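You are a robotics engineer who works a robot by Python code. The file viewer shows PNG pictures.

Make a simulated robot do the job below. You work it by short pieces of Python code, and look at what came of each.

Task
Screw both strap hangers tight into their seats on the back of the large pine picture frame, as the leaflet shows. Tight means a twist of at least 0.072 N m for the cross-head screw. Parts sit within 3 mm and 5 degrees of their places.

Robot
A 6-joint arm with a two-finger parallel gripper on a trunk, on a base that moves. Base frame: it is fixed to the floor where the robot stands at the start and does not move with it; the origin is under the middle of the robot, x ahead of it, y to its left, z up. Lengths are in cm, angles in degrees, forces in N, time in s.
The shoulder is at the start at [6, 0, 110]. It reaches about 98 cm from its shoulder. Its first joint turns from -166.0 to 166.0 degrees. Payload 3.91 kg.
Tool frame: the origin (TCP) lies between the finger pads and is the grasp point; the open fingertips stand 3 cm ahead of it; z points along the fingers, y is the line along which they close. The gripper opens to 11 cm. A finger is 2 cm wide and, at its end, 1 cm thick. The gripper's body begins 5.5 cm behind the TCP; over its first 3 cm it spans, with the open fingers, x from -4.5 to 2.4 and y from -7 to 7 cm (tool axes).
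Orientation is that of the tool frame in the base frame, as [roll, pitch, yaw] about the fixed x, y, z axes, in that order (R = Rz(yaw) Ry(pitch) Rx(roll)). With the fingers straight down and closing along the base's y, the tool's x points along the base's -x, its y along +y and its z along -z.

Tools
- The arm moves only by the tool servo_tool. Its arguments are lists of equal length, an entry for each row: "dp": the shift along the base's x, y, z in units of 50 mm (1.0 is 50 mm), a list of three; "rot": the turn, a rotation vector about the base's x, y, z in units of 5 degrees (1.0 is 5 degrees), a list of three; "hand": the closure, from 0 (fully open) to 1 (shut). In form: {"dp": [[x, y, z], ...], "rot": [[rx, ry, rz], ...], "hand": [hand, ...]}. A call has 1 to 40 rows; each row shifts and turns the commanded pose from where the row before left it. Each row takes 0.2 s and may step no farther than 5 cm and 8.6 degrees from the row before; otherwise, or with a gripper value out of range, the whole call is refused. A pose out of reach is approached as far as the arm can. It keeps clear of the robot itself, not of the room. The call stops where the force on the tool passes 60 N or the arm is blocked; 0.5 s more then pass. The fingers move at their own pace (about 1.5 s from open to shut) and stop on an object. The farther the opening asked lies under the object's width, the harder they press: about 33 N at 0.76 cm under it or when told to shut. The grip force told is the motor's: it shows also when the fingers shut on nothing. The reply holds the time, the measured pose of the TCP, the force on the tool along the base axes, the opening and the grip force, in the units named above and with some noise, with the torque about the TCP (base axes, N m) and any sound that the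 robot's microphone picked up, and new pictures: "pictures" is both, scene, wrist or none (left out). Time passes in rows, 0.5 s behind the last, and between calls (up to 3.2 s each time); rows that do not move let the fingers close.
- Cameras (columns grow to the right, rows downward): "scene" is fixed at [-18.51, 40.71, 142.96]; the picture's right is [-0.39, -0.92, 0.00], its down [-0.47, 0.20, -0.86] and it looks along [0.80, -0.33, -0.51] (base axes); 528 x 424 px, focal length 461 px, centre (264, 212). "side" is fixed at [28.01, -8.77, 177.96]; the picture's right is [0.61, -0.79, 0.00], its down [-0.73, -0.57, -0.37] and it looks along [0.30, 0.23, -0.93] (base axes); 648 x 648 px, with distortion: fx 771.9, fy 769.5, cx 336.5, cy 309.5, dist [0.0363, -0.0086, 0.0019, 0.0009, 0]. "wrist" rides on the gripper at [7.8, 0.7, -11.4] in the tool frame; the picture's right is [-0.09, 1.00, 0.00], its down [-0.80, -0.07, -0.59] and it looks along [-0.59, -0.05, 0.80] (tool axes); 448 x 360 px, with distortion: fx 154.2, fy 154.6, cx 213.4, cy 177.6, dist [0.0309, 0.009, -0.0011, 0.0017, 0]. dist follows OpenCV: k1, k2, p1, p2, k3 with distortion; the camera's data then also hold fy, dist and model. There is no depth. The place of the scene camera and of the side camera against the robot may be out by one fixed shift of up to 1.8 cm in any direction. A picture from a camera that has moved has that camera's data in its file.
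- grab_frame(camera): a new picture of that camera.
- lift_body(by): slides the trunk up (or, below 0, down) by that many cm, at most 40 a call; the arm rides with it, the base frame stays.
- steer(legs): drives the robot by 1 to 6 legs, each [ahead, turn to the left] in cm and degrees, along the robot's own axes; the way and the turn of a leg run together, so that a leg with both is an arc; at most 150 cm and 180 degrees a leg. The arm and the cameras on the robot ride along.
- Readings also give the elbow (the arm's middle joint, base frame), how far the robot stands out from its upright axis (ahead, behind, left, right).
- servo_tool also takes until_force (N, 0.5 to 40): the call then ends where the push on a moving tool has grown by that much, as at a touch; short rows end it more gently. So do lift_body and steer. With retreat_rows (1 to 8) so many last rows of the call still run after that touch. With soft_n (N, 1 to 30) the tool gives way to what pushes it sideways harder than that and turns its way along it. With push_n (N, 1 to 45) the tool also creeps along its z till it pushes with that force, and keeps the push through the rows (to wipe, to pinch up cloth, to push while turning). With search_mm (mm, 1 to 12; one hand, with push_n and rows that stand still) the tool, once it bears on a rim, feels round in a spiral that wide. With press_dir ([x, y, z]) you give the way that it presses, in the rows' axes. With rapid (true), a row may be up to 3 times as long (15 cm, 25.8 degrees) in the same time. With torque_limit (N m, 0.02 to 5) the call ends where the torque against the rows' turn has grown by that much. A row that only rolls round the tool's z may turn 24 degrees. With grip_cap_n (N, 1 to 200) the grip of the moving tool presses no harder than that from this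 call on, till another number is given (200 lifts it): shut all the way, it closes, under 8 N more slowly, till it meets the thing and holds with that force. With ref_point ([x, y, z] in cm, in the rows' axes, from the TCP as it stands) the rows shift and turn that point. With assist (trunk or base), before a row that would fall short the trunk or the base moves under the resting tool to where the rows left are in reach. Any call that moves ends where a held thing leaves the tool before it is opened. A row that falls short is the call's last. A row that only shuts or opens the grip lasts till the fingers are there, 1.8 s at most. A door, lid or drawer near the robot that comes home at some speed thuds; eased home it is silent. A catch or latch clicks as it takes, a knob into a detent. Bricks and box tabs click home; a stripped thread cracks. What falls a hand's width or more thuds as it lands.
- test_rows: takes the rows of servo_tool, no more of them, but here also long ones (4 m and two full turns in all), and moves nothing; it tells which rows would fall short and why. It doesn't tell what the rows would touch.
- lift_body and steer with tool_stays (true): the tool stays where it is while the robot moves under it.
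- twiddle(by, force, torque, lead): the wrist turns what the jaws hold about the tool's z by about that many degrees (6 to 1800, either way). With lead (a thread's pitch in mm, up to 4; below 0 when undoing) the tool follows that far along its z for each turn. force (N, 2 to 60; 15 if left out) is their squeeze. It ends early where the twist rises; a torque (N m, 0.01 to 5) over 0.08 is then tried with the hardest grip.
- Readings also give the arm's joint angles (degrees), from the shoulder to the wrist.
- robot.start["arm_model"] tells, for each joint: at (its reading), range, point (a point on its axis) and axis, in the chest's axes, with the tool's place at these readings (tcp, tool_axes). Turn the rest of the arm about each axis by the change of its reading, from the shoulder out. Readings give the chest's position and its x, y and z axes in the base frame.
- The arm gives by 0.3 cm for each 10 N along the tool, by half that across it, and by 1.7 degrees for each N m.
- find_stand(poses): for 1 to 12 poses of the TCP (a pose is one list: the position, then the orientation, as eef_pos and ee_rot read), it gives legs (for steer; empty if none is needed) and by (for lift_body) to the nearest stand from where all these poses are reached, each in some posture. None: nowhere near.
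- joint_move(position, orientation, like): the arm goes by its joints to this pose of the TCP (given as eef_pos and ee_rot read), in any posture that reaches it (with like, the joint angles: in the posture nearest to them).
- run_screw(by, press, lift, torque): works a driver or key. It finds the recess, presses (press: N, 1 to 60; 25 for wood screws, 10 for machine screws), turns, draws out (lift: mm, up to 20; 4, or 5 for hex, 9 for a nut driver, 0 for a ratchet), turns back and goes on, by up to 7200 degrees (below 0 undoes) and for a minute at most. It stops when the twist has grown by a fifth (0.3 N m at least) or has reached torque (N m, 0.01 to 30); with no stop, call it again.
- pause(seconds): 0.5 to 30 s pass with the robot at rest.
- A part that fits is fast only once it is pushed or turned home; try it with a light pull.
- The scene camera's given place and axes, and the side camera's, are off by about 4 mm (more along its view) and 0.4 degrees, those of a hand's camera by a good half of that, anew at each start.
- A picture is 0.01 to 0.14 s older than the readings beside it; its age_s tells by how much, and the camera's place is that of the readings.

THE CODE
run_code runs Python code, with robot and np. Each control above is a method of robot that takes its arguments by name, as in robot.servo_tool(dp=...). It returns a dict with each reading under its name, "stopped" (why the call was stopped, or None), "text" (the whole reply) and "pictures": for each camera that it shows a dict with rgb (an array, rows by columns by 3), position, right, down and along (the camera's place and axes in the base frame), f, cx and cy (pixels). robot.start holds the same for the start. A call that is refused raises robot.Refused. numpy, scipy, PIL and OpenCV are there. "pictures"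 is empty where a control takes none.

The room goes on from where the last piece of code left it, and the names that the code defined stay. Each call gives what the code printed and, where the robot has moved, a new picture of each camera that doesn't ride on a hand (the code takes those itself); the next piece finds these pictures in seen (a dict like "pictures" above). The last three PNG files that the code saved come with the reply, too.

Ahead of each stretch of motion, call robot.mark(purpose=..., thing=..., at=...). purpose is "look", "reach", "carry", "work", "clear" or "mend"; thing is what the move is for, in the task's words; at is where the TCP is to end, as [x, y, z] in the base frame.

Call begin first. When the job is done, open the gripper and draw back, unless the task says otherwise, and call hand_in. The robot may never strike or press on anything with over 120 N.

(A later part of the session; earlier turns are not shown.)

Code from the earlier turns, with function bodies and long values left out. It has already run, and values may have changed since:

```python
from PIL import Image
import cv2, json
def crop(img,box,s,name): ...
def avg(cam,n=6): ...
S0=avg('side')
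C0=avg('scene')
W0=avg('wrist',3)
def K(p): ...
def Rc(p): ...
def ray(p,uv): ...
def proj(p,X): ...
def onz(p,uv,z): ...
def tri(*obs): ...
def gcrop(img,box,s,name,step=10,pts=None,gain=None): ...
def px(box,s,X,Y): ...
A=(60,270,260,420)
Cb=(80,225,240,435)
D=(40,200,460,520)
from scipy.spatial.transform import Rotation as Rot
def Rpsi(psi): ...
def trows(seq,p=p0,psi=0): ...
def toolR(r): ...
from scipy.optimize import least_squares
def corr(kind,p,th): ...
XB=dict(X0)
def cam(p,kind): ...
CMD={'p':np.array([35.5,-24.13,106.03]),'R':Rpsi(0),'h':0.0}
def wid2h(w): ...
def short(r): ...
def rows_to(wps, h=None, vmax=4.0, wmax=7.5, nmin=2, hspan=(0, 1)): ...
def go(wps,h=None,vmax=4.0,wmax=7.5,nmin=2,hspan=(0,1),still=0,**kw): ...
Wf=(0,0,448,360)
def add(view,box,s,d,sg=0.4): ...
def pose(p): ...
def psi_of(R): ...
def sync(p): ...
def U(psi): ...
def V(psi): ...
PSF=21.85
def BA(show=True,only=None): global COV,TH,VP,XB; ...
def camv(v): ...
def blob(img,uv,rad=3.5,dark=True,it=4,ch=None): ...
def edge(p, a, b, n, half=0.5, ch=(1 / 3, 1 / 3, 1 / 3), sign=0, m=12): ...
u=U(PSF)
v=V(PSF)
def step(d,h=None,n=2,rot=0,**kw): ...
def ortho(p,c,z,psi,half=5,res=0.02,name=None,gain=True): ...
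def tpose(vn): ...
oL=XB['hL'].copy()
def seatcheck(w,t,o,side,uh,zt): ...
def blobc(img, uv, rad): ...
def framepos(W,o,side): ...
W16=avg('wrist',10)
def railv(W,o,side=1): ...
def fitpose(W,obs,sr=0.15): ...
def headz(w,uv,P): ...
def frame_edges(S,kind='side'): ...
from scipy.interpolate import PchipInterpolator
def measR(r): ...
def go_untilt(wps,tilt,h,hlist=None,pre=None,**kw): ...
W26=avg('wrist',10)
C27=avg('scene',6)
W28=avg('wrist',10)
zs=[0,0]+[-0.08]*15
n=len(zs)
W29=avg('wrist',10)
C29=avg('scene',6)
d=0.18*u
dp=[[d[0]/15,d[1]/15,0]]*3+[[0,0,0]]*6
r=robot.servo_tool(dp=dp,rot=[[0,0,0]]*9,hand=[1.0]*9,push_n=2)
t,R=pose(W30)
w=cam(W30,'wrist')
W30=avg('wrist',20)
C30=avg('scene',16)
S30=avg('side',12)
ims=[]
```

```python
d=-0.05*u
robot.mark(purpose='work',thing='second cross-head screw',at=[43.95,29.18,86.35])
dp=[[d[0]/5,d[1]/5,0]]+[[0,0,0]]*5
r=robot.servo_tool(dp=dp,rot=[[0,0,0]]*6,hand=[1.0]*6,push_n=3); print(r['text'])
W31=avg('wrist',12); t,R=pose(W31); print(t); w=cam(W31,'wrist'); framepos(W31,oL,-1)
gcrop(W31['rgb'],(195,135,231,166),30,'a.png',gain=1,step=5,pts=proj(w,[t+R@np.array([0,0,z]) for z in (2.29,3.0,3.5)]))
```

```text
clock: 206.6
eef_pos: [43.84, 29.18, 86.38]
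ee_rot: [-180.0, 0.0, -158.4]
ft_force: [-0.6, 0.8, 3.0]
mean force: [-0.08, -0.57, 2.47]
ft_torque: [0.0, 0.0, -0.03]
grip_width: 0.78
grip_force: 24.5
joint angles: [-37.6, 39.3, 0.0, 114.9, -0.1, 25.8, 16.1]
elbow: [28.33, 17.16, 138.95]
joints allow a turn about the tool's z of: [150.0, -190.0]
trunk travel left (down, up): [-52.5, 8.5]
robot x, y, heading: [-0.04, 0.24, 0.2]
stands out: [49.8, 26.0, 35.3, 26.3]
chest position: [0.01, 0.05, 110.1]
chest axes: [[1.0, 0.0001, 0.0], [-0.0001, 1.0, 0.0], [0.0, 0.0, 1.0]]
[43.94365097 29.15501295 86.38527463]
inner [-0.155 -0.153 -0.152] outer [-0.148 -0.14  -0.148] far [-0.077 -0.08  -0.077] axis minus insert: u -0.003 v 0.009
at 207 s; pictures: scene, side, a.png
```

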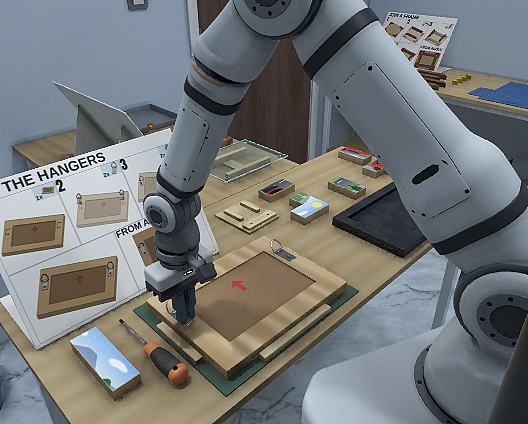

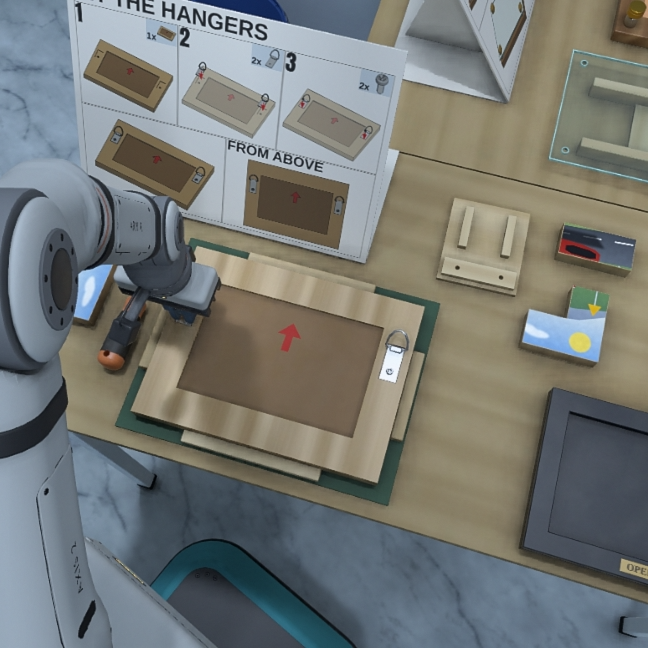

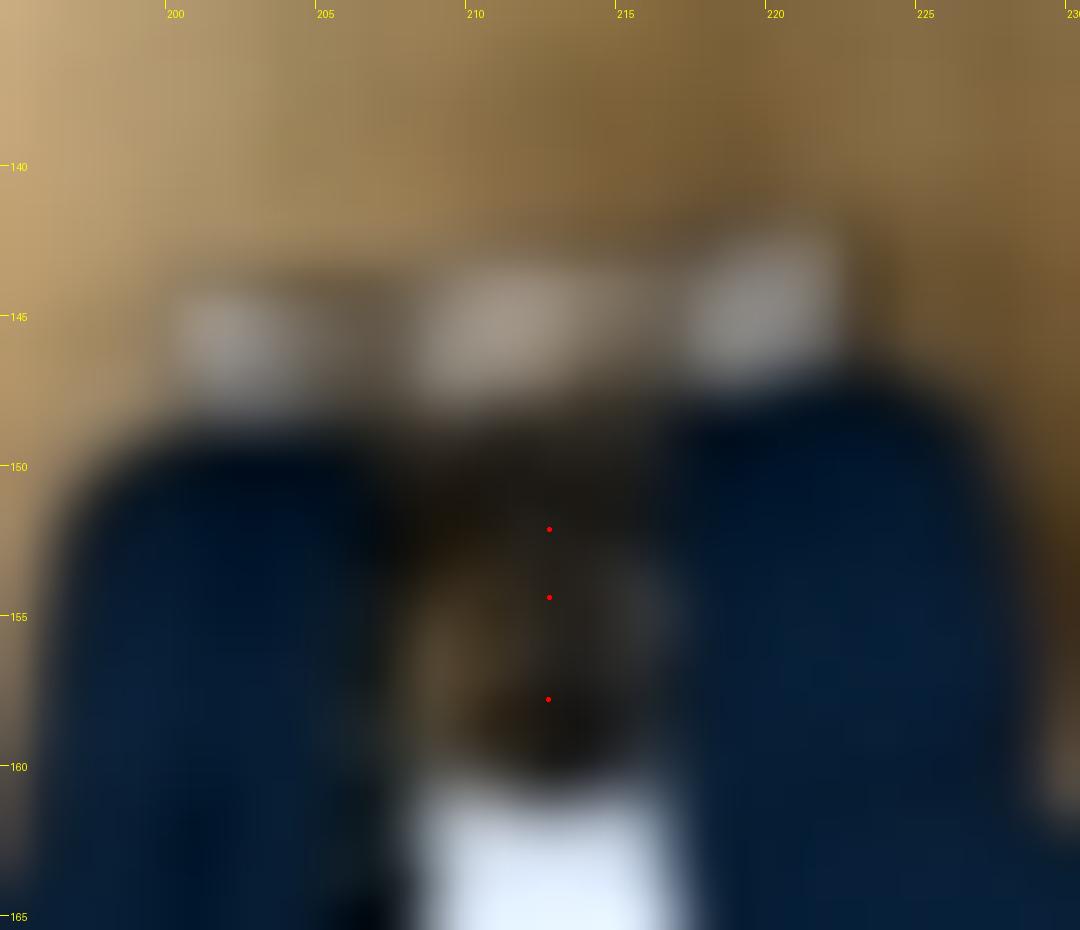

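```python
robot.mark(purpose='work',thing='second cross-head screw',at=[43.92,29.17,86.0])
r=robot.twiddle(by=1800,force=20,lead=0.7); print(r['text'])
W32=avg('wrist',12); C32=avg('scene',8); t,R=pose(W32); print(t,psi_of(R)); w=cam(W32,'wrist'); framepos(W32,oL,-1)
gcrop(W32['rgb'],(180,130,250,185),15,'a.png',gain=1,step=5,pts=proj(w,[t+R@np.array([0,0,z]) for z in (2.29,3.0)]))
gcrop(C32['rgb'],(160,290,205,335),20,'b.png',step=5)
```

```text
clock: 270.3
eef_pos: [43.99, 29.19, 86.29]
ee_rot: [-179.5, -0.2, 71.2]
ft_force: [0.6, -0.4, 0.9]
mean force: [0.33, -0.01, -0.23]
ft_torque: [-0.03, -0.01, 0.05]
grip_width: 1.51
grip_force: 0.0
joint angles: [-37.3, 39.6, 0.0, 114.6, 1.1, 25.9, 145.0]
elbow: [28.61, 17.42, 138.32]
trunk travel left (down, up): [-52.5, 8.5]
robot x, y, heading: [-0.04, 0.24, 0.2]
stands out: [50.2, 26.0, 38.9, 26.3]
chest position: [0.02, 0.06, 110.1]
chest axes: [[1.0, 0.0001, -0.0001], [-0.0001, 1.0, -0.0001], [0.0001, 0.0001, 1.0]]
fingers rolled: 1210.0
strokes: 8
[43.95392115 29.04709068 86.22880875] -108.78148473949341
inner [ 0.294 -0.17  -0.168] outer [-0.12  -0.117 -0.117] far [-0.142 -0.15  -0.146] axis minus insert: u 0.023 v -0.082
at 270 s; pictures: scene, side, a.png, b.png
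```

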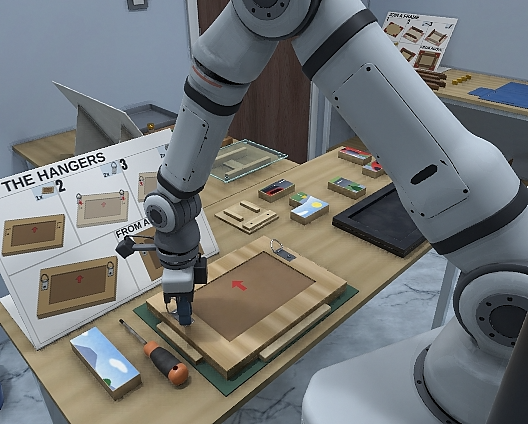

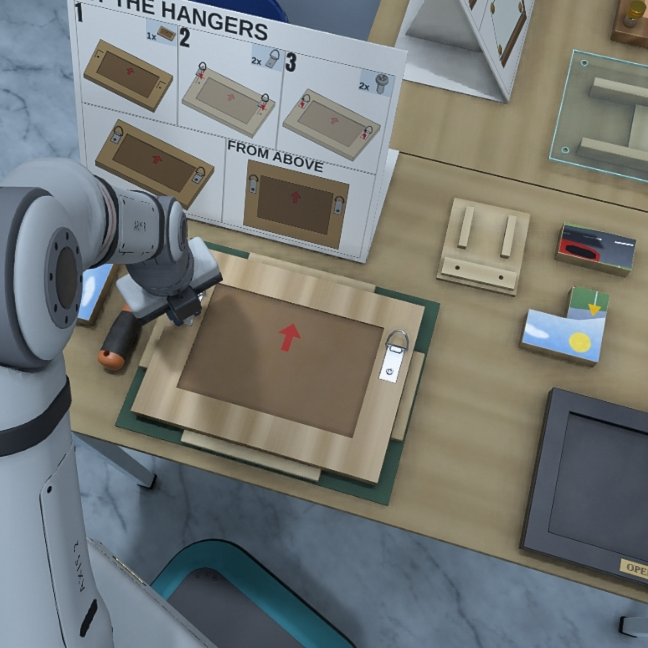

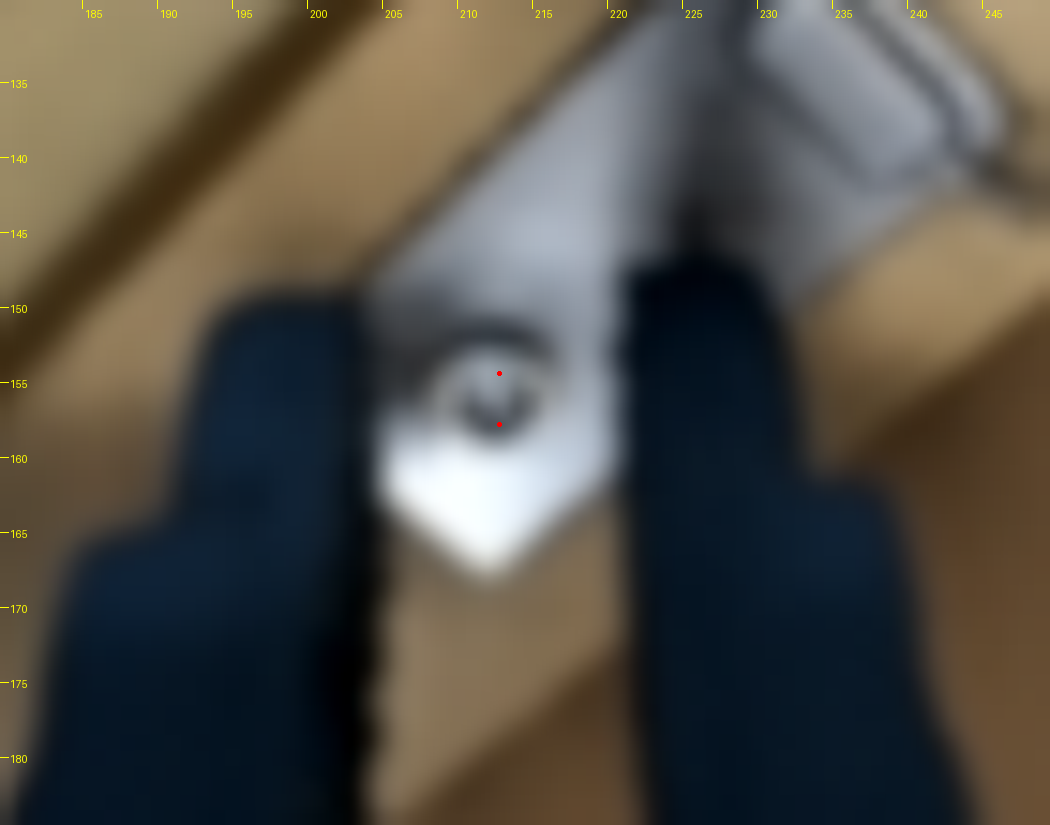

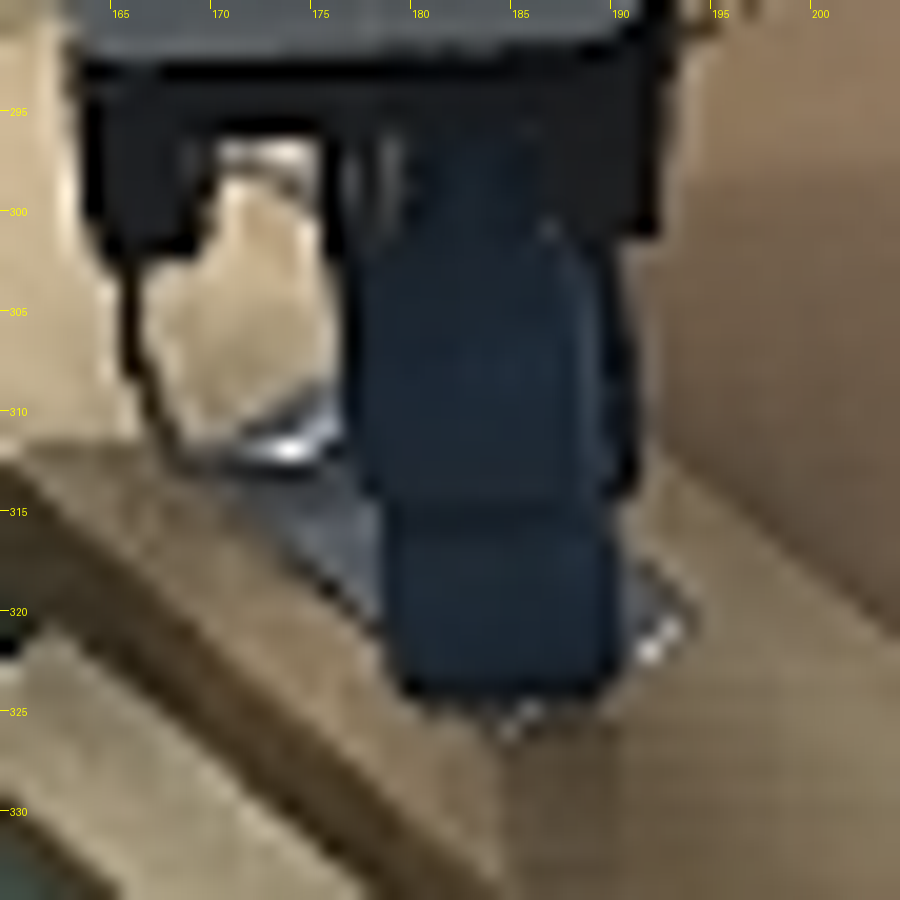

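```python
robot.mark(purpose='work',thing='second cross-head screw',at=[43.95,29.15,85.92])
r=robot.servo_tool(dp=[((0.03*v+np.array([0,0,-0.27]))/10).tolist()]*2,rot=[[0,0,0]]*2,hand=[wid2h(1.5)]*2); short(r)
r=robot.twiddle(by=1080,force=33,lead=0.3,torque=0.045); print(r['text'])
W33=avg('wrist',12); t,R=pose(W33); print(t,psi_of(R)); w=cam(W33,'wrist'); framepos(W33,oL,-1)
gcrop(W33['rgb'],(180,130,250,185),15,'a.png',gain=1,step=5,pts=proj(w,[t+R@np.array([0,0,z]) for z in (2.29,3.0)]))
```

```text
{'stopped': None, 'clock': 271.0, 'eef_pos': [44.1, 29.17, 86.01], 'ee_rot': [-179.5, -0.2, 71.2], 'ft_force': [-0.3, -0.1, -0.1], 'ft_torque': [0.04, 0.0, -0.02], 'grip_width': 1.51, 'grip_force': 0.0, 'joint angles': [-37.3, 40.0, 0.0, 114.5, 1.1, 25.7, 145.0]}
clock: 310.4
eef_pos: [44.01, 29.25, 85.85]
ee_rot: [179.6, -0.2, -141.9]
ft_force: [-0.5, -0.3, 0.3]
mean force: [-0.12, 0.16, 0.67]
ft_torque: [-0.02, 0.0, 0.01]
grip_width: 1.5
grip_force: 0.1
joint angles: [-37.4, 40.1, 0.0, 114.4, 0.9, 25.7, -1.5]
elbow: [28.83, 17.32, 138.05]
trunk travel left (down, up): [-52.5, 8.5]
robot x, y, heading: [-0.04, 0.24, 0.2]
stands out: [50.1, 26.0, 35.1, 26.3]
chest position: [0.02, 0.06, 110.1]
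chest axes: [[1.0, 0.0001, -0.0001], [-0.0001, 1.0, -0.0001], [0.0001, 0.0001, 1.0]]
fingers rolled: 384.0
strokes: 5
stopped: the twist at the wrist rose to the torque asked for
[44.10256298 29.19892803 85.89818431] 38.080851335582466
inner [-0.166 -0.163 -0.165] outer [-0.163 -0.146 -0.157] far [-0.024 -0.03  -0.029] axis minus insert: u 0.094 v 0.016
at 310 s; pictures: scene, side, a.png
```

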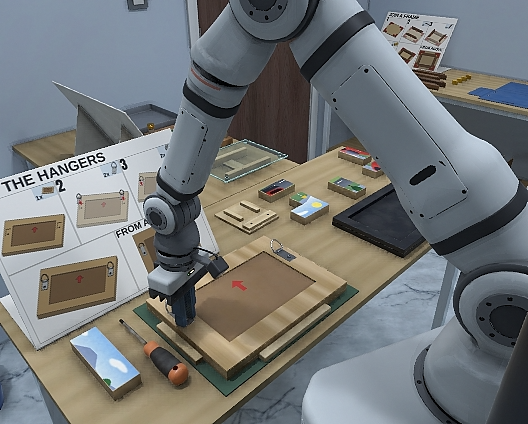

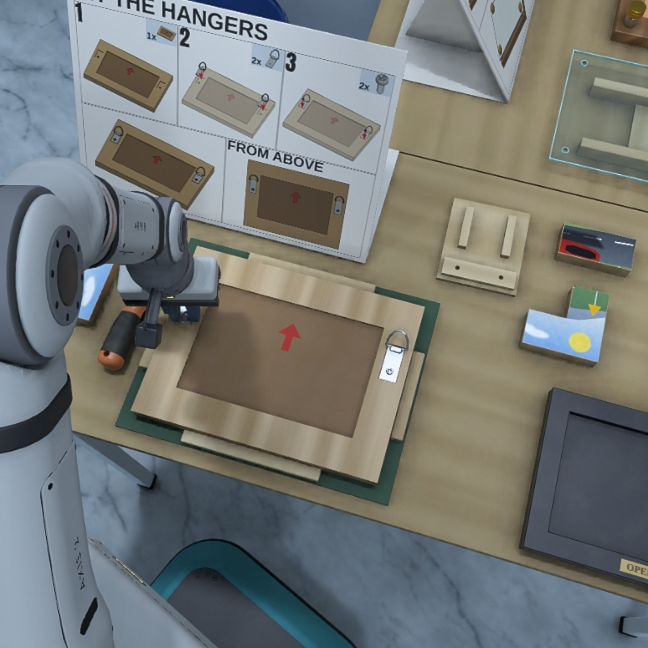

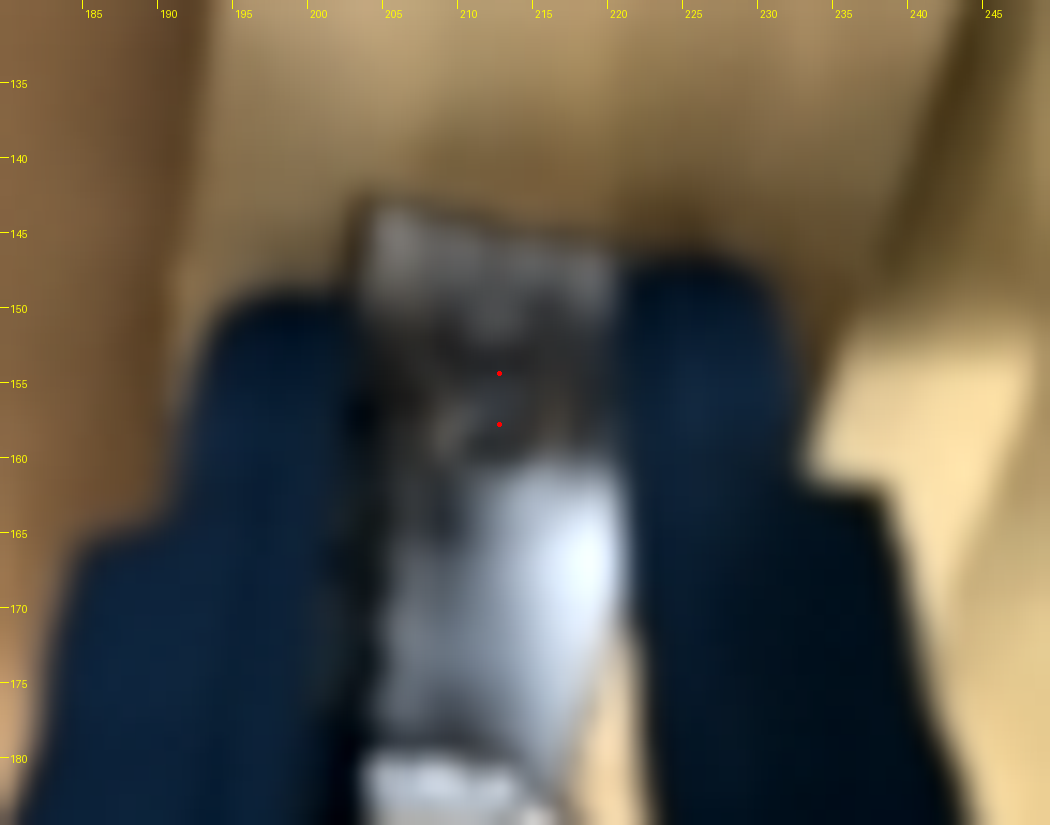

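```python
S33=avg('side',6); C33=avg('scene',6)
tp=XB['tip']; nk=XB['neck']
ax=(nk-tp)/np.linalg.norm(nk-tp); print(ax,np.degrees(np.arctan2(-ax[1],-ax[0])),np.degrees(np.arcsin(ax[2])))
def strip_img(p,tp,ax,L=(-1,22),half=3,res=0.025):
    c=tp+ax*12; view=c-p['position']; n=np.cross(ax,view); n/=np.linalg.norm(n)
    s=np.arange(L[0],L[1],res); q=np.arange(-half,half,res)
    G=tp+s[None,:,None]*ax+q[:,None,None]*n
    uv=proj(p,G.reshape(-1,3)).reshape(len(q),len(s),2).astype(np.float32)
    im=cv2.remap(np.asarray(p['rgb'],np.float32),uv[...,0],uv[...,1],cv2.INTER_CUBIC)
    im=np.clip(im,0,255).astype(np.uint8).copy()
    for a in range(0,L[1]):
        for b in range(-2,3): cv2.circle(im,(int((a-L[0])/res),int((b+half)/res)),1,(0,255,0) if a%5 else (255,0,0),-1)
    return im,n
ims=[];NS=[]
for p in (cam(S0,'side'),cam(C0,'scene'),camv('W10'),cam(W26,'wrist')):
    im,n=strip_img(p,tp,ax); ims.append(im); NS.append(n); print(n.round(3))
Image.fromarray(np.vstack(ims)).resize((1380,1440),Image.BICUBIC).save('a.png')
```

```text
[-0.92648755 -0.36716446  0.08252932] 21.618286124084566 4.733965763624125
[ 0.314 -0.875 -0.368]
[ 0.367 -0.833  0.415]
[ 0.319 -0.883 -0.344]
[ 0.311 -0.87  -0.383]
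at 310 s; pictures: a.png
```

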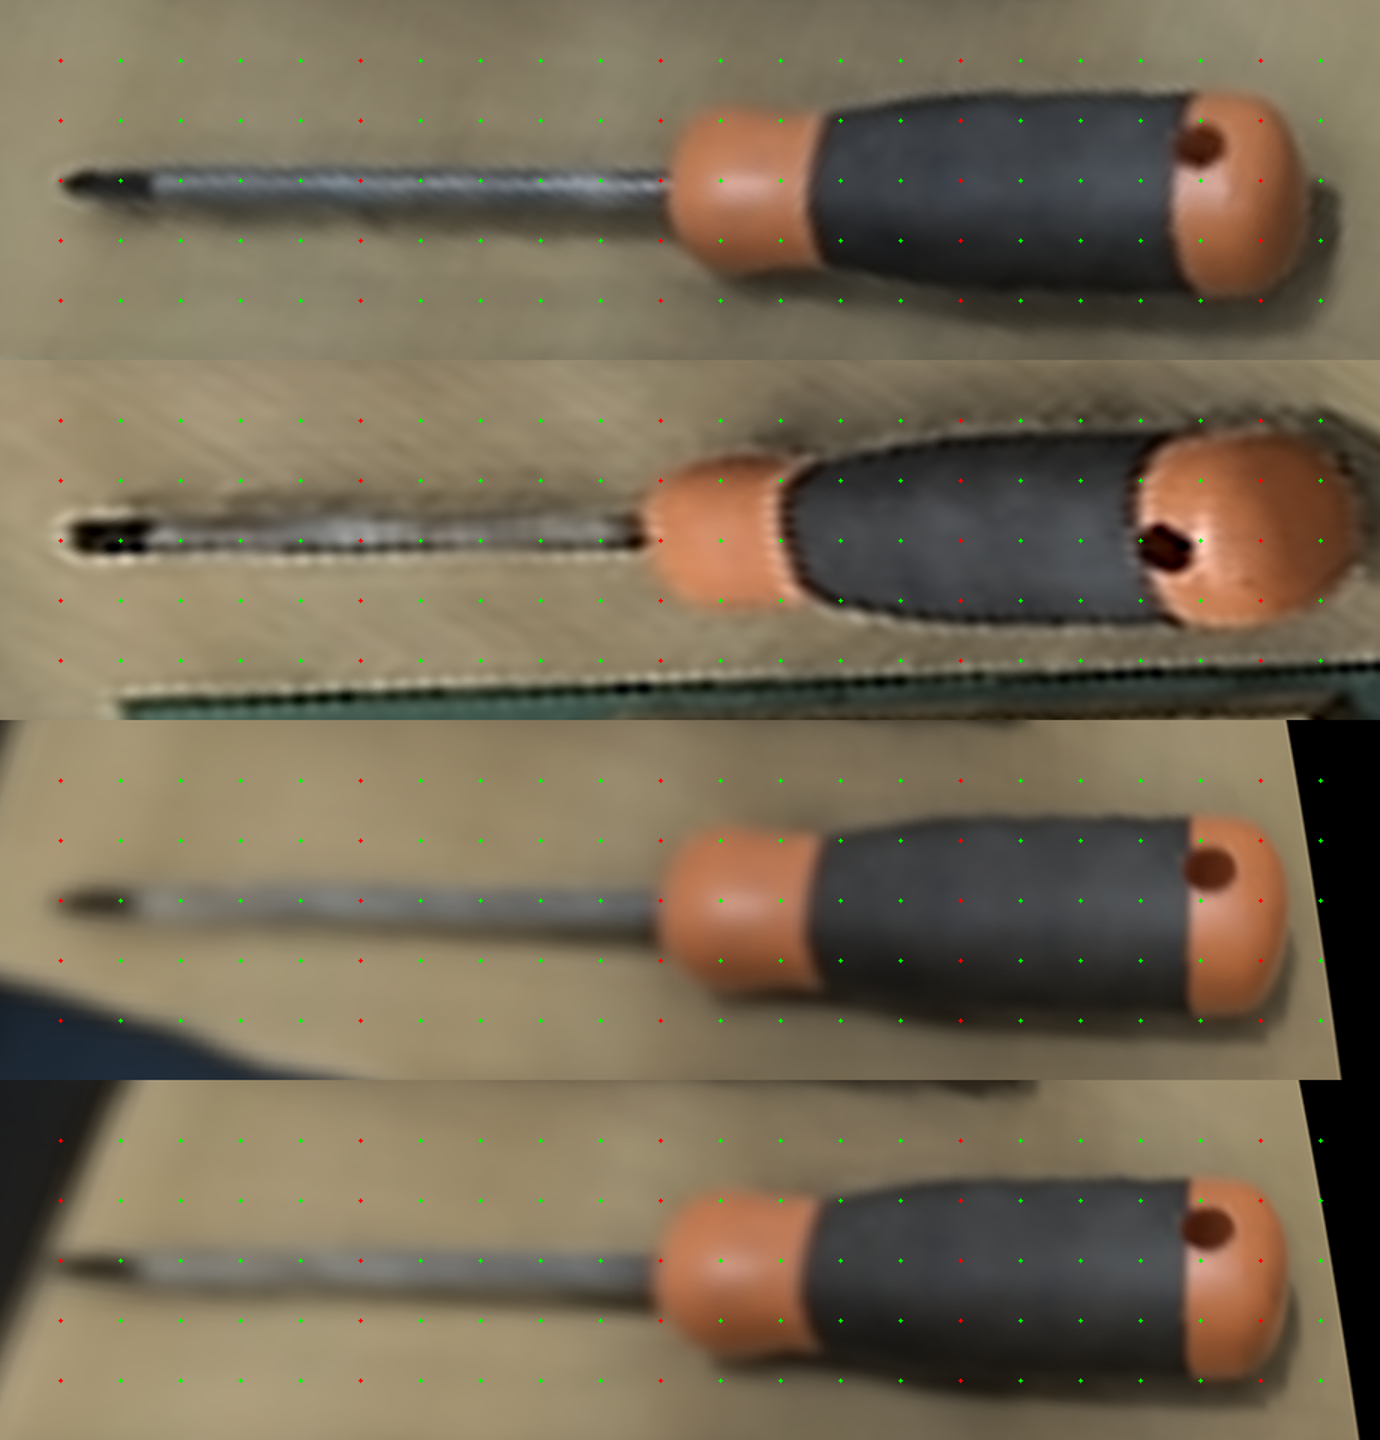

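```python
def toolview(p,t,R,plane='xz',off=0.,xr=(-8,14),zr=(-24,4),res=0.025):
    xs=np.arange(xr[0],xr[1],res); zs=np.arange(zr[0],zr[1],res)
    G=np.zeros((len(zs),len(xs),3)); k=0 if plane=='xz' else 1
    G[...,k]=xs[None,:]; G[...,1-k]=off; G[...,2]=zs[:,None]
    uv=proj(p,t+G.reshape(-1,3)@R.T).reshape(len(zs),len(xs),2).astype(np.float32)
    im=np.clip(cv2.remap(np.asarray(p['rgb'],np.float32),uv[...,0],uv[...,1],cv2.INTER_CUBIC)*1.3,0,255).astype(np.uint8).copy()
    for a in range(xr[0],xr[1],2):
        for b in range(zr[0],zr[1],2): cv2.circle(im,(int((a-xr[0])/res),int((b-zr[0])/res)),2,(255,0,0) if (a==0 or b==0) else (0,255,0),-1)
    return im
t,R=pose(W32); c=cam(C32,'scene'); print('view dir in tool',R.T@((t-c['position'])/np.linalg.norm(t-c['position'])))
Image.fromarray(toolview(c,t,R)).save('a.png')
gcrop(C32['rgb'],(105,190,225,335),8,'b.png')
s=cam(S0,'side')
zt=80.6
for uv in [px(D,3,0,665),px(D,3,300,745),px(D,3,1000,958)]:
    X=onz(s,uv,zt); print('edge',X.round(2),(X@u).round(2),(X@v).round(2))
for k in ['fBL','mBL','bA','bB','tip']: print(k,XB[k].round(2),(XB[k]@u).round(2),(XB[k]@v).round(2))
for q in [(297,500),(318,507),(393,257)]:
    X=onz(s,px(D,3,*q),82.0); print('stop',(X@u).round(2),(X@v).round(2))
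```

```text
view dir in tool [0.11366752 0.74429979 0.65810144]
edge [22.09 35.16 80.6 ] 33.59 24.41
edge [27.42 22.75 80.6 ] 33.91 10.91
edge [38.65 -5.71 80.6 ] 33.75 -19.68
fBL [30.15 26.1  83.3 ] 37.7 13.01
mBL [27.63 27.23 80.81] 35.77 14.99
bA [35.59 39.06 82.8 ] 47.57 23.01
bB [33.76 43.49 82.88] 47.52 27.8
tip [51.49 40.39 81.23] 62.82 18.32
stop 43.64 14.59
stop 43.59 13.61
stop 55.58 14.74
at 310 s; pictures: a.png, b.png
```

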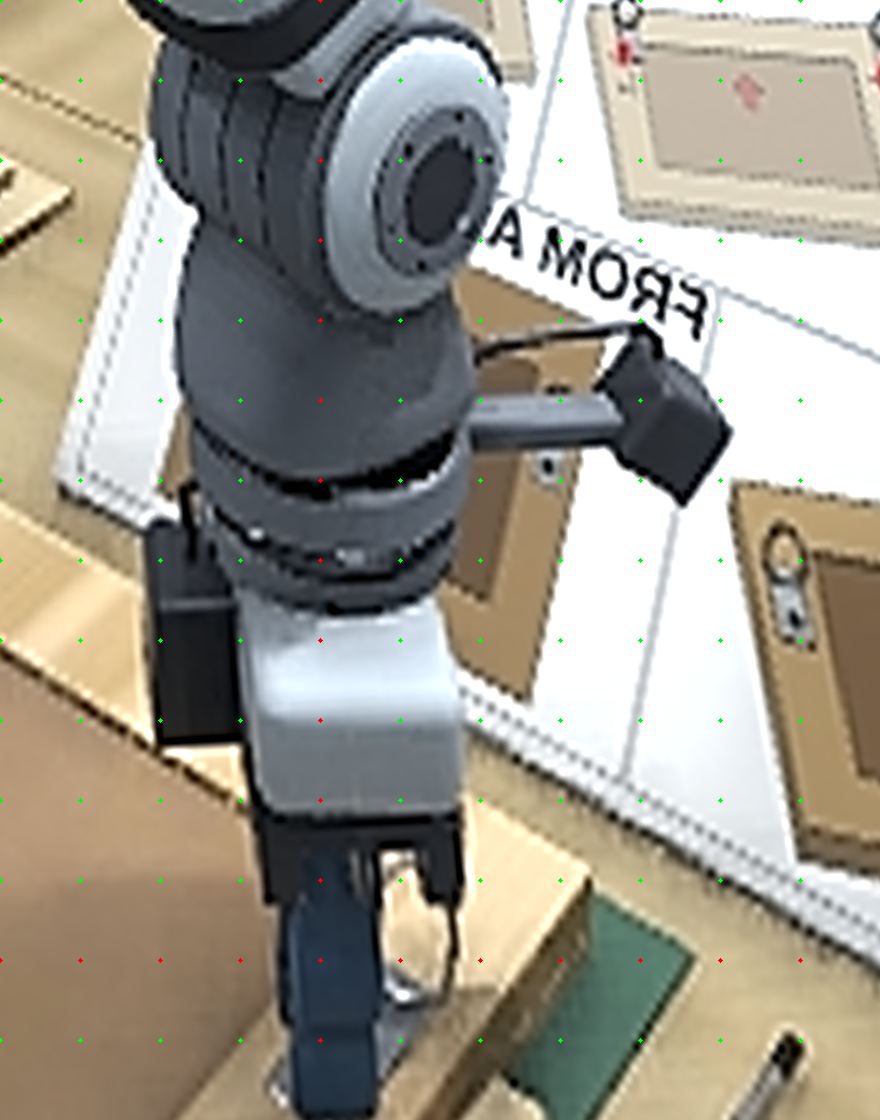

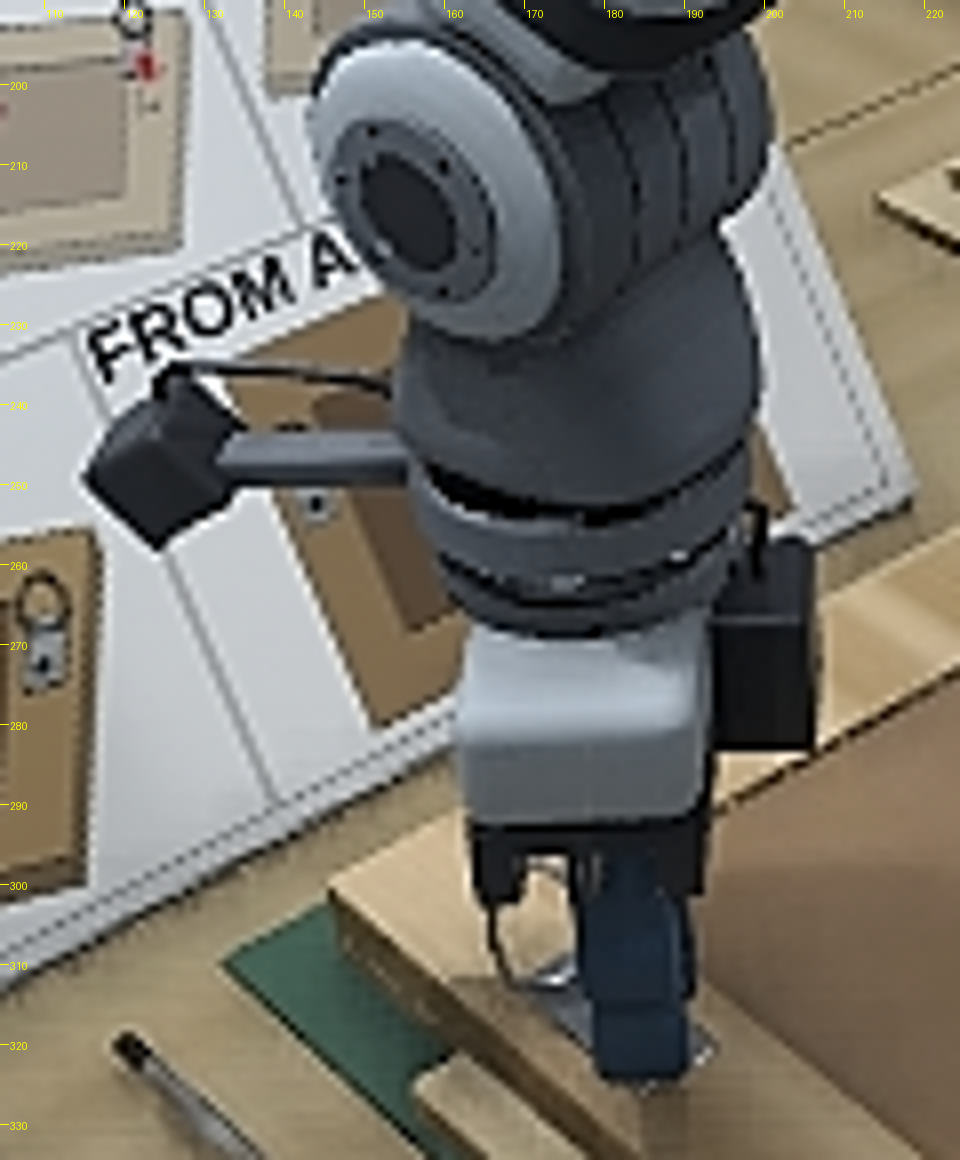

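```python
w=cam(W0,'wrist'); t,R=pose(W0)
def intool(w,t,R,uv,axis,val):
    o,d=ray(w,uv); o=R.T@(o-t); d=R.T@d; return o+d*(val-o[axis])/d[axis]
for q in [(234,526),(834,490),(152,625),(921,588),(140,655),(935,612)]:
    print(q,intool(w,t,R,px(Wf,2.5,*q),0,2.4).round(2))
for nm,sq,cq in [('stopA',px(Cb,6,355,846),px(A,6,820,545)),('stopB',px(Cb,6,551,362),px(A,6,579,335))]:
    X,e=tri((cam(S0,'side'),sq),(cam(C0,'scene'),cq)); print(nm,(X@u).round(2),(X@v).round(2),X[2].round(2),np.round(e,2))
def Rhp(psi,phi):  # heading psi, fingers phi below the horizontal, camera side down / toward the robot
    return Rot.from_euler('z',psi,degrees=True)*Rot.from_euler('y',-(90-phi),degrees=True)*Rpsi(0)
print(Rhp(0,7).as_matrix().round(2))
def UV(a,b,z): return a*u+b*v+np.array([0,0,z])
def rows6(p0,R0,wps,h0,h1=None,vmax=3.5,wmax=7.8,nmin=2,hspan=(0,1)):
    # wps: (pos, psi, phi); starts from the given pose, whose small deviation fades out
    z=R0.as_matrix()[:,2]; y=R0.as_matrix()[:,1]
    psi0=np.degrees(np.arctan2(-y[0],y[1])); psi0=psi0+360*np.round((wps[0][1]-psi0)/360); phi0=np.degrees(np.arctan2(-z[2],z@U(psi0)))
    dev=(Rhp(psi0,phi0).inv()*R0).as_rotvec()
    Q=np.array([np.r_[p0,psi0,phi0]]+[np.r_[w[0],w[1],w[2]] for w in wps])
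    cost=lambda Q: np.maximum(np.linalg.norm(np.diff(Q[:,:3],axis=0),axis=1)/vmax,np.linalg.norm(np.diff(Q[:,3:],axis=0),axis=1)/wmax)+1e-9
    tk=np.r_[0,np.cumsum(cost(Q))]; F=PchipInterpolator(tk,Q,axis=0); tt=np.linspace(0,tk[-1],400); c=np.r_[0,np.cumsum(cost(F(tt)))]
    n=max(nmin,int(np.ceil(c[-1]))+(2 if c[-1]>2 else 1)); w=np.ones(n)
    if n>=5: w[[0,-1]]=0.3; w[[1,-2]]=0.7
    elif n>=3: w[[0,-1]]=0.5
    s=np.r_[0,np.cumsum(w)]/w.sum(); Z=F(np.interp(s*c[-1],c,tt)); Z[-1]=Q[-1]
    Rs=[Rhp(q[3],q[4])*Rot.from_rotvec(dev*(1-f)) for q,f in zip(Z,s)]
    h1=h0 if h1 is None else h1; fr=np.clip((np.arange(1,n+1)/n-hspan[0])/(hspan[1]-hspan[0]),0,1)
    return dict(dp=(np.diff(Z[:,:3],axis=0)/5).tolist(),rot=[((Rs[i+1]*Rs[i].inv()).as_rotvec(degrees=True)/5).tolist() for i in range(n)],hand=(h0+(h1-h0)*fr).tolist()),Z,Rs
pc=np.array([44.03,29.22,85.87]); Rcur=measR(r)
PG=17.7; PH=7
wps=[(pc+[0,0,3.2],36,90),(UV(48,13.5,93),29,68),(UV(43.6,18.5,93),20,28),(UV(42.8,19.3,88),PG,PH)]
rows,Z,Rs=rows6(pc,Rcur,wps+[(UV(43.9,19.25,82.8),PG,PH)],wid2h(1.5),wid2h(5.8))
print(len(rows['dp']),robot.test_rows(**rows)['text'])
print(robot.find_stand(poses=[list(UV(43.9,19.25,82.8))+list(Rhp(PG,PH).as_euler('xyz',degrees=True))])['text'])
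```

```text
(234, 526) [ 2.4  -5.47 -6.2 ]
(834, 490) [ 2.4   5.52 -6.17]
(152, 625) [ 2.4  -5.43 -8.09]
(921, 588) [ 2.4   5.46 -8.05]
(140, 655) [ 2.4  -5.22 -8.52]
(935, 612) [ 2.4   5.36 -8.38]
stopA 43.71 14.56 82.16 [0.02 0.02]
stopB 55.69 14.68 81.92 [0.01 0.01]
[[-0.12 -0.    0.99]
 [ 0.    1.    0.  ]
 [-0.99  0.   -0.12]]
16 would fall short: row 5, 6, 7, 8, 9, 13, 14, 15 (row 5: the arm can't take that pose from this posture; short by 0.5 cm and 2.0 degrees; another posture of the arm reaches the last pose; with assist the robot looks for a place from which the rows are in reach)
legs: []
by: 0.0
at 310 s; pictures: scene, side
```

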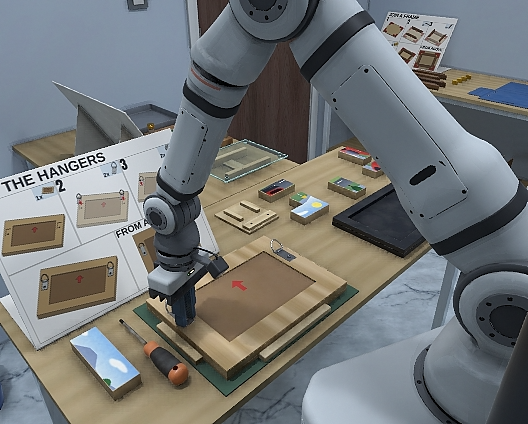

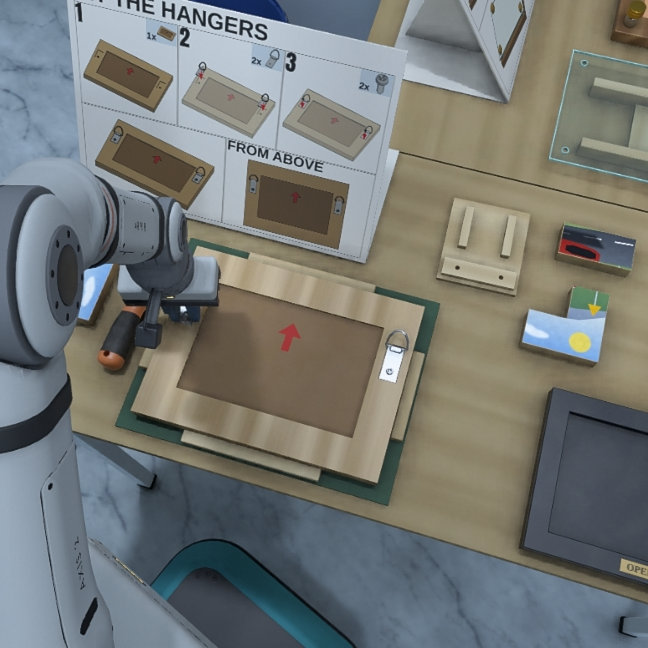

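```python
AM=robot.start['arm_model']; Q0=np.array(AM['at']); PT=np.array(AM['point']); AXS=np.array(AM['axis']); CH=np.array([0.02,0.05,110.1])
def fk(q,links=False):
    R=np.array(AM['tool_axes']).T; p=np.array(AM['tcp']); pts=PT.copy()
    for i in (6,5,4,3,1,0):
        M=Rot.from_rotvec(AXS[i]/np.linalg.norm(AXS[i])*(q[i]-Q0[i]),degrees=True).as_matrix()
        p=PT[i]+M@(p-PT[i]); R=M@R; pts[i+1:]=PT[i]+(pts[i+1:]-PT[i])@M.T
    return (p+CH,R,pts+CH) if links else (p+CH,R)
JI=[0,1,3,4,5,6]
def ik(p,R,q0):
    def f(x):
        q=np.zeros(7); q[JI]=x; pp,RR=fk(q); return np.r_[pp-p,Rot.from_matrix(RR@R.T).as_rotvec()*20]
    s=least_squares(f,np.array(q0,float)[JI]); q=np.zeros(7); q[JI]=s.x; return q,s.cost
qc=np.array(r['joint angles']); print(qc,fk(qc)[0],pc)
PG=21.7
G=UV(43.7,18.65,82.8)
for seed in ([-72,70,0,125,60,-80,0],[-72,70,0,125,-60,-80,0],[-72,70,0,125,120,80,-170]):
    q,c=ik(G,Rhp(PG,PH).as_matrix(),seed); print(q.round(1),round(c,4))
qg,_=ik(G,Rhp(PG,PH).as_matrix(),[-72,70,0,125,-60,-80,0])
qh,_=ik(G+[0,0,7]-1.0*u,Rhp(PG,PH).as_matrix(),qg); print(qh.round(1))
qv,_=ik(np.array([44,29.2,83.7+18.5+1]),Rpsi(PSF).as_matrix(),qc); print('driver upright left',qv.round(1))
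qv,_=ik(np.array([54.3,3.6,83.7+18.5+1]),Rpsi(PSF).as_matrix(),qc); print('driver upright right',qv.round(1))
```

```text
[-37.4  40.1   0.  114.4   0.9  25.7  -1.5] [44.00722321 29.26543356 86.01725768] [44.03 29.22 85.87]
[-71.5  69.3   0.  134.3  50.  -98.3  18. ] 0.0
[-71.5  69.3   0.  134.3  50.  -98.3  18. ] 0.0
[ -71.5   69.3    0.   134.3  230.    98.3 -162. ] 0.0
[-73.2  57.6   0.  142.3  51.2 -95.4  15.4]
driver upright left [-37.5  21.4   0.  111.3   0.   47.4  15.7]
driver upright right [ -4.2  22.    0.  110.3  -0.   47.7 -17.6]
at 310 s; pictures: none, as the robot has not moved
```

```python
def jrows(qs,h0,h1=None,vmax=3.6,wmax=7.8,hspan=(0,1),p_fix=None,R_fix=None):
    qs=np.array(qs); fine=[]
    d=[max(np.linalg.norm(fk(a)[0]-fk(b)[0])/vmax,np.degrees(Rot.from_matrix(fk(a)[1]@fk(b)[1].T).magnitude())/wmax,1e-3) for a,b in zip(qs[:-1],qs[1:])]
    tk=np.r_[0,np.cumsum(d)]; F=PchipInterpolator(tk,qs,axis=0); tt=np.linspace(0,tk[-1],150); PP=[fk(q) for q in F(tt)]
    c=np.r_[0,np.cumsum([max(np.linalg.norm(a[0]-b[0])/vmax,np.degrees(Rot.from_matrix(a[1]@b[1].T).magnitude())/wmax,1e-6) for a,b in zip(PP[:-1],PP[1:])])]
    n=int(np.ceil(c[-1]))+2; w=np.ones(n); w[[0,-1]]=0.3; w[[1,-2]]=0.7; s=np.r_[0,np.cumsum(w)]/w.sum()
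    QQ=F(np.interp(s*c[-1],c,tt)); PP=[fk(q) for q in QQ]
    h1=h0 if h1 is None else h1; fr=np.clip((np.arange(1,n+1)/n-hspan[0])/(hspan[1]-hspan[0]),0,1)
    return dict(dp=[((b[0]-a[0])/5).tolist() for a,b in zip(PP[:-1],PP[1:])],rot=[(Rot.from_matrix(b[1]@a[1].T).as_rotvec(degrees=True)/5).tolist() for a,b in zip(PP[:-1],PP[1:])],hand=(h0+(h1-h0)*fr).tolist()),QQ,PP
def uvz(X): return np.array([X@u,X@v,X[2]]).round(1)
qc0,_=ik(pc,Rcur.as_matrix(),qc)
q1,_=ik(pc+[0,0,3.2],Rcur.as_matrix(),qc0)
Hh=G+[0,0,4.5]-0.3*u
qh,_=ik(Hh,Rhp(PG,PH).as_matrix(),qg); qh2,_=ik(Hh+[0,0,4]-0.3*u,Rhp(PG,PH+6).as_matrix(),qh)
qm=q1*0.7+qh2*0.3; qm[1]-=5; qm[4]=8
rows,QQ,PP=jrows([qc0,q1,qm,qh2,qh],wid2h(1.5),wid2h(4.8),hspan=(0.3,0.7))
for q,(p,R) in zip(QQ,PP):
    print(q[JI].round(0),'tcp',uvz(p),'tip',uvz(p+R@[1,0,2.6]),'cam',uvz(p+R@[9.3,0.7,-11]))
print(len(rows['dp']),robot.test_rows(**rows)['text'])
rows2,_,_=jrows([qc0,q1,qm,qh2,qh,qg],wid2h(1.5),wid2h(4.8),hspan=(0.3,0.7)); print(robot.test_rows(**rows2)['text'])
```

```text
[-37.  40. 114.   1.  26.  -2.] tcp [51.7 10.7 85.9] tip [50.8 10.5 83.3] cam [42.7  8.7 96.9]
[-37.  39. 114.   1.  27.  -2.] tcp [51.7 10.7 86.9] tip [50.7 10.5 84.3] cam [42.7  8.7 98. ]
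[-38.  36. 115.   1.  28.  -1.] tcp [51.7 11.  89.1] tip [50.8 10.7 86.5] cam [ 42.5   9.  100. ]
[-41.  36. 118.   3.  18.  -0.] tcp [52.2 13.9 88.7] tip [51.6 13.8 85.9] cam [41.7 11.4 98.2]
[-44.  36. 120.   5.   8.   1.] tcp [52.5 16.7 88.5] tip [52.3 16.8 85.7] cam [41.  13.7 96.6]
[-47.  36. 123.   7.  -2.   2.] tcp [52.6 19.4 88.7] tip [52.7 19.6 85.9] cam [40.2 16.1 95.1]
[-50.  36. 126.  10. -12.   3.] tcp [52.3 21.7 89. ] tip [52.7 22.1 86.3] cam [39.1 18.4 93.7]
[-54.  36. 129.  16. -24.   4.] tcp [51.  23.6 89.1] tip [51.7 24.1 86.4] cam [37.2 20.7 92.1]
[-59.  38. 133.  22. -36.   5.] tcp [49.2 24.4 89. ] tip [50.2 24.9 86.5] cam [35.  22.3 90.4]
[-63.  40. 137.  30. -48.   6.] tcp [47.3 23.9 89. ] tip [48.6 24.4 86.6] cam [32.9 22.8 88.8]
[-66.  42. 140.  36. -59.   7.] tcp [45.6 22.7 89.4] tip [47.3 23.  87.1] cam [31.3 22.4 87.5]
[-69.  45. 143.  42. -70.   9.] tcp [44.3 21.1 90. ] tip [46.2 21.2 88. ] cam [30.4 21.4 86.4]
[-71.  48. 144.  46. -80.  10.] tcp [43.4 19.5 90.8] tip [45.6 19.6 89. ] cam [30.  20.2 85.4]
[-72.  53. 144.  49. -90.  13.] tcp [43.2 18.5 90.8] tip [45.5 18.5 89.4] cam [30.6 19.2 83.8]
[-72.  59. 141.  50. -95.  15.] tcp [43.4 18.6 88.4] tip [45.8 18.6 87. ] cam [31.2 19.4 80.7]
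[-72.  62. 139.  50. -97.  16.] tcp [43.4 18.6 87.3] tip [45.9 18.6 86. ] cam [31.4 19.4 79.4]
15 would fall short: row 14, 15 (row 14: the arm would meet the robot's body; short by 2.5 cm and 3.0 degrees; the last pose is in reach with the trunk moved by -35.0 cm; with assist the robot looks for a place from which the rows are in reach)
would fall short: row 14, 15, 16, 17 (row 14: the arm would meet the robot's body; short by 1.2 cm and 4.0 degrees; the last pose is in reach with the trunk moved by 5.0 cm; with assist the robot looks for a place from which the rows are in reach)
at 310 s; pictures: scene, side
```

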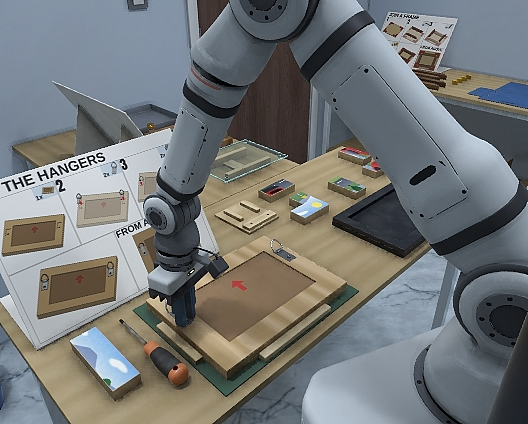

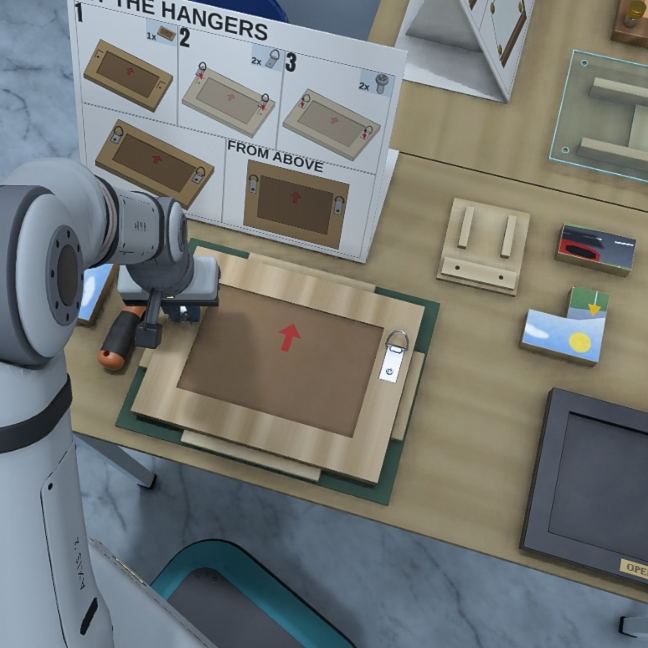

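```python
import re
def probe(shift,pg=21.7,ph=7,hs=(8.5,6.5,4.5,3,1.5,0)):
    qs=[];q=qg
    for h in hs:
        q,c=ik(G+[0,0,h]+np.array(shift),Rhp(pg,ph).as_matrix(),q); qs.append(q)
    qm=q1*0.7+qs[0]*0.3; qm[1]-=5; qm[4]=8
    rows,QQ,PP=jrows([qc0,q1,qm,qs[0]],0.5)
    n0=len(rows['dp'])
    for a,b in zip(hs[:-1],hs[1:]): rows['dp'].append([0,0,(b-a)/5]); rows['rot'].append([0,0,0]); rows['hand'].append(0.5)
    return n0,robot.test_rows(**rows)['text'][:120]
for sh,pg in [((0,0,0),21.7),((0,0,-8),21.7),((3,0,0),21.7),((5,0,0),21.7),((8,0,0),21.7),((0,2,0),21.7),((0,4,0),21.7),((0,0,0),16.7),((0,0,0),12)]:
    print(sh,pg,probe(sh,pg))
```

```text
(0, 0, 0) 21.7 (15, "would fall short: row 15, 16, 19 (row 15: the arm would meet the robot's body; short by 0.4 cm and 1.0 degrees; the last")
(0, 0, -8) 21.7 (15, "would fall short: row 16 (row 16: the arm would meet the robot's body; short by 1.4 cm and 0.0 degrees; another posture ")
(3, 0, 0) 21.7 (15, "would fall short: row 16, 18, 19 (row 16: the arm would meet the robot's body; short by 1.2 cm and 0.0 degrees; the last")
(5, 0, 0) 21.7 (15, 'every row is in reach')
(8, 0, 0) 21.7 (15, 'every row is in reach')
(0, 2, 0) 21.7 (15, 'every row is in reach')
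(0, 4, 0) 21.7 (15, 'every row is in reach')
(0, 0, 0) 16.7 (15, 'every row is in reach')
(0, 0, 0) 12 (16, 'every row is in reach')
at 310 s; pictures: scene, side
```

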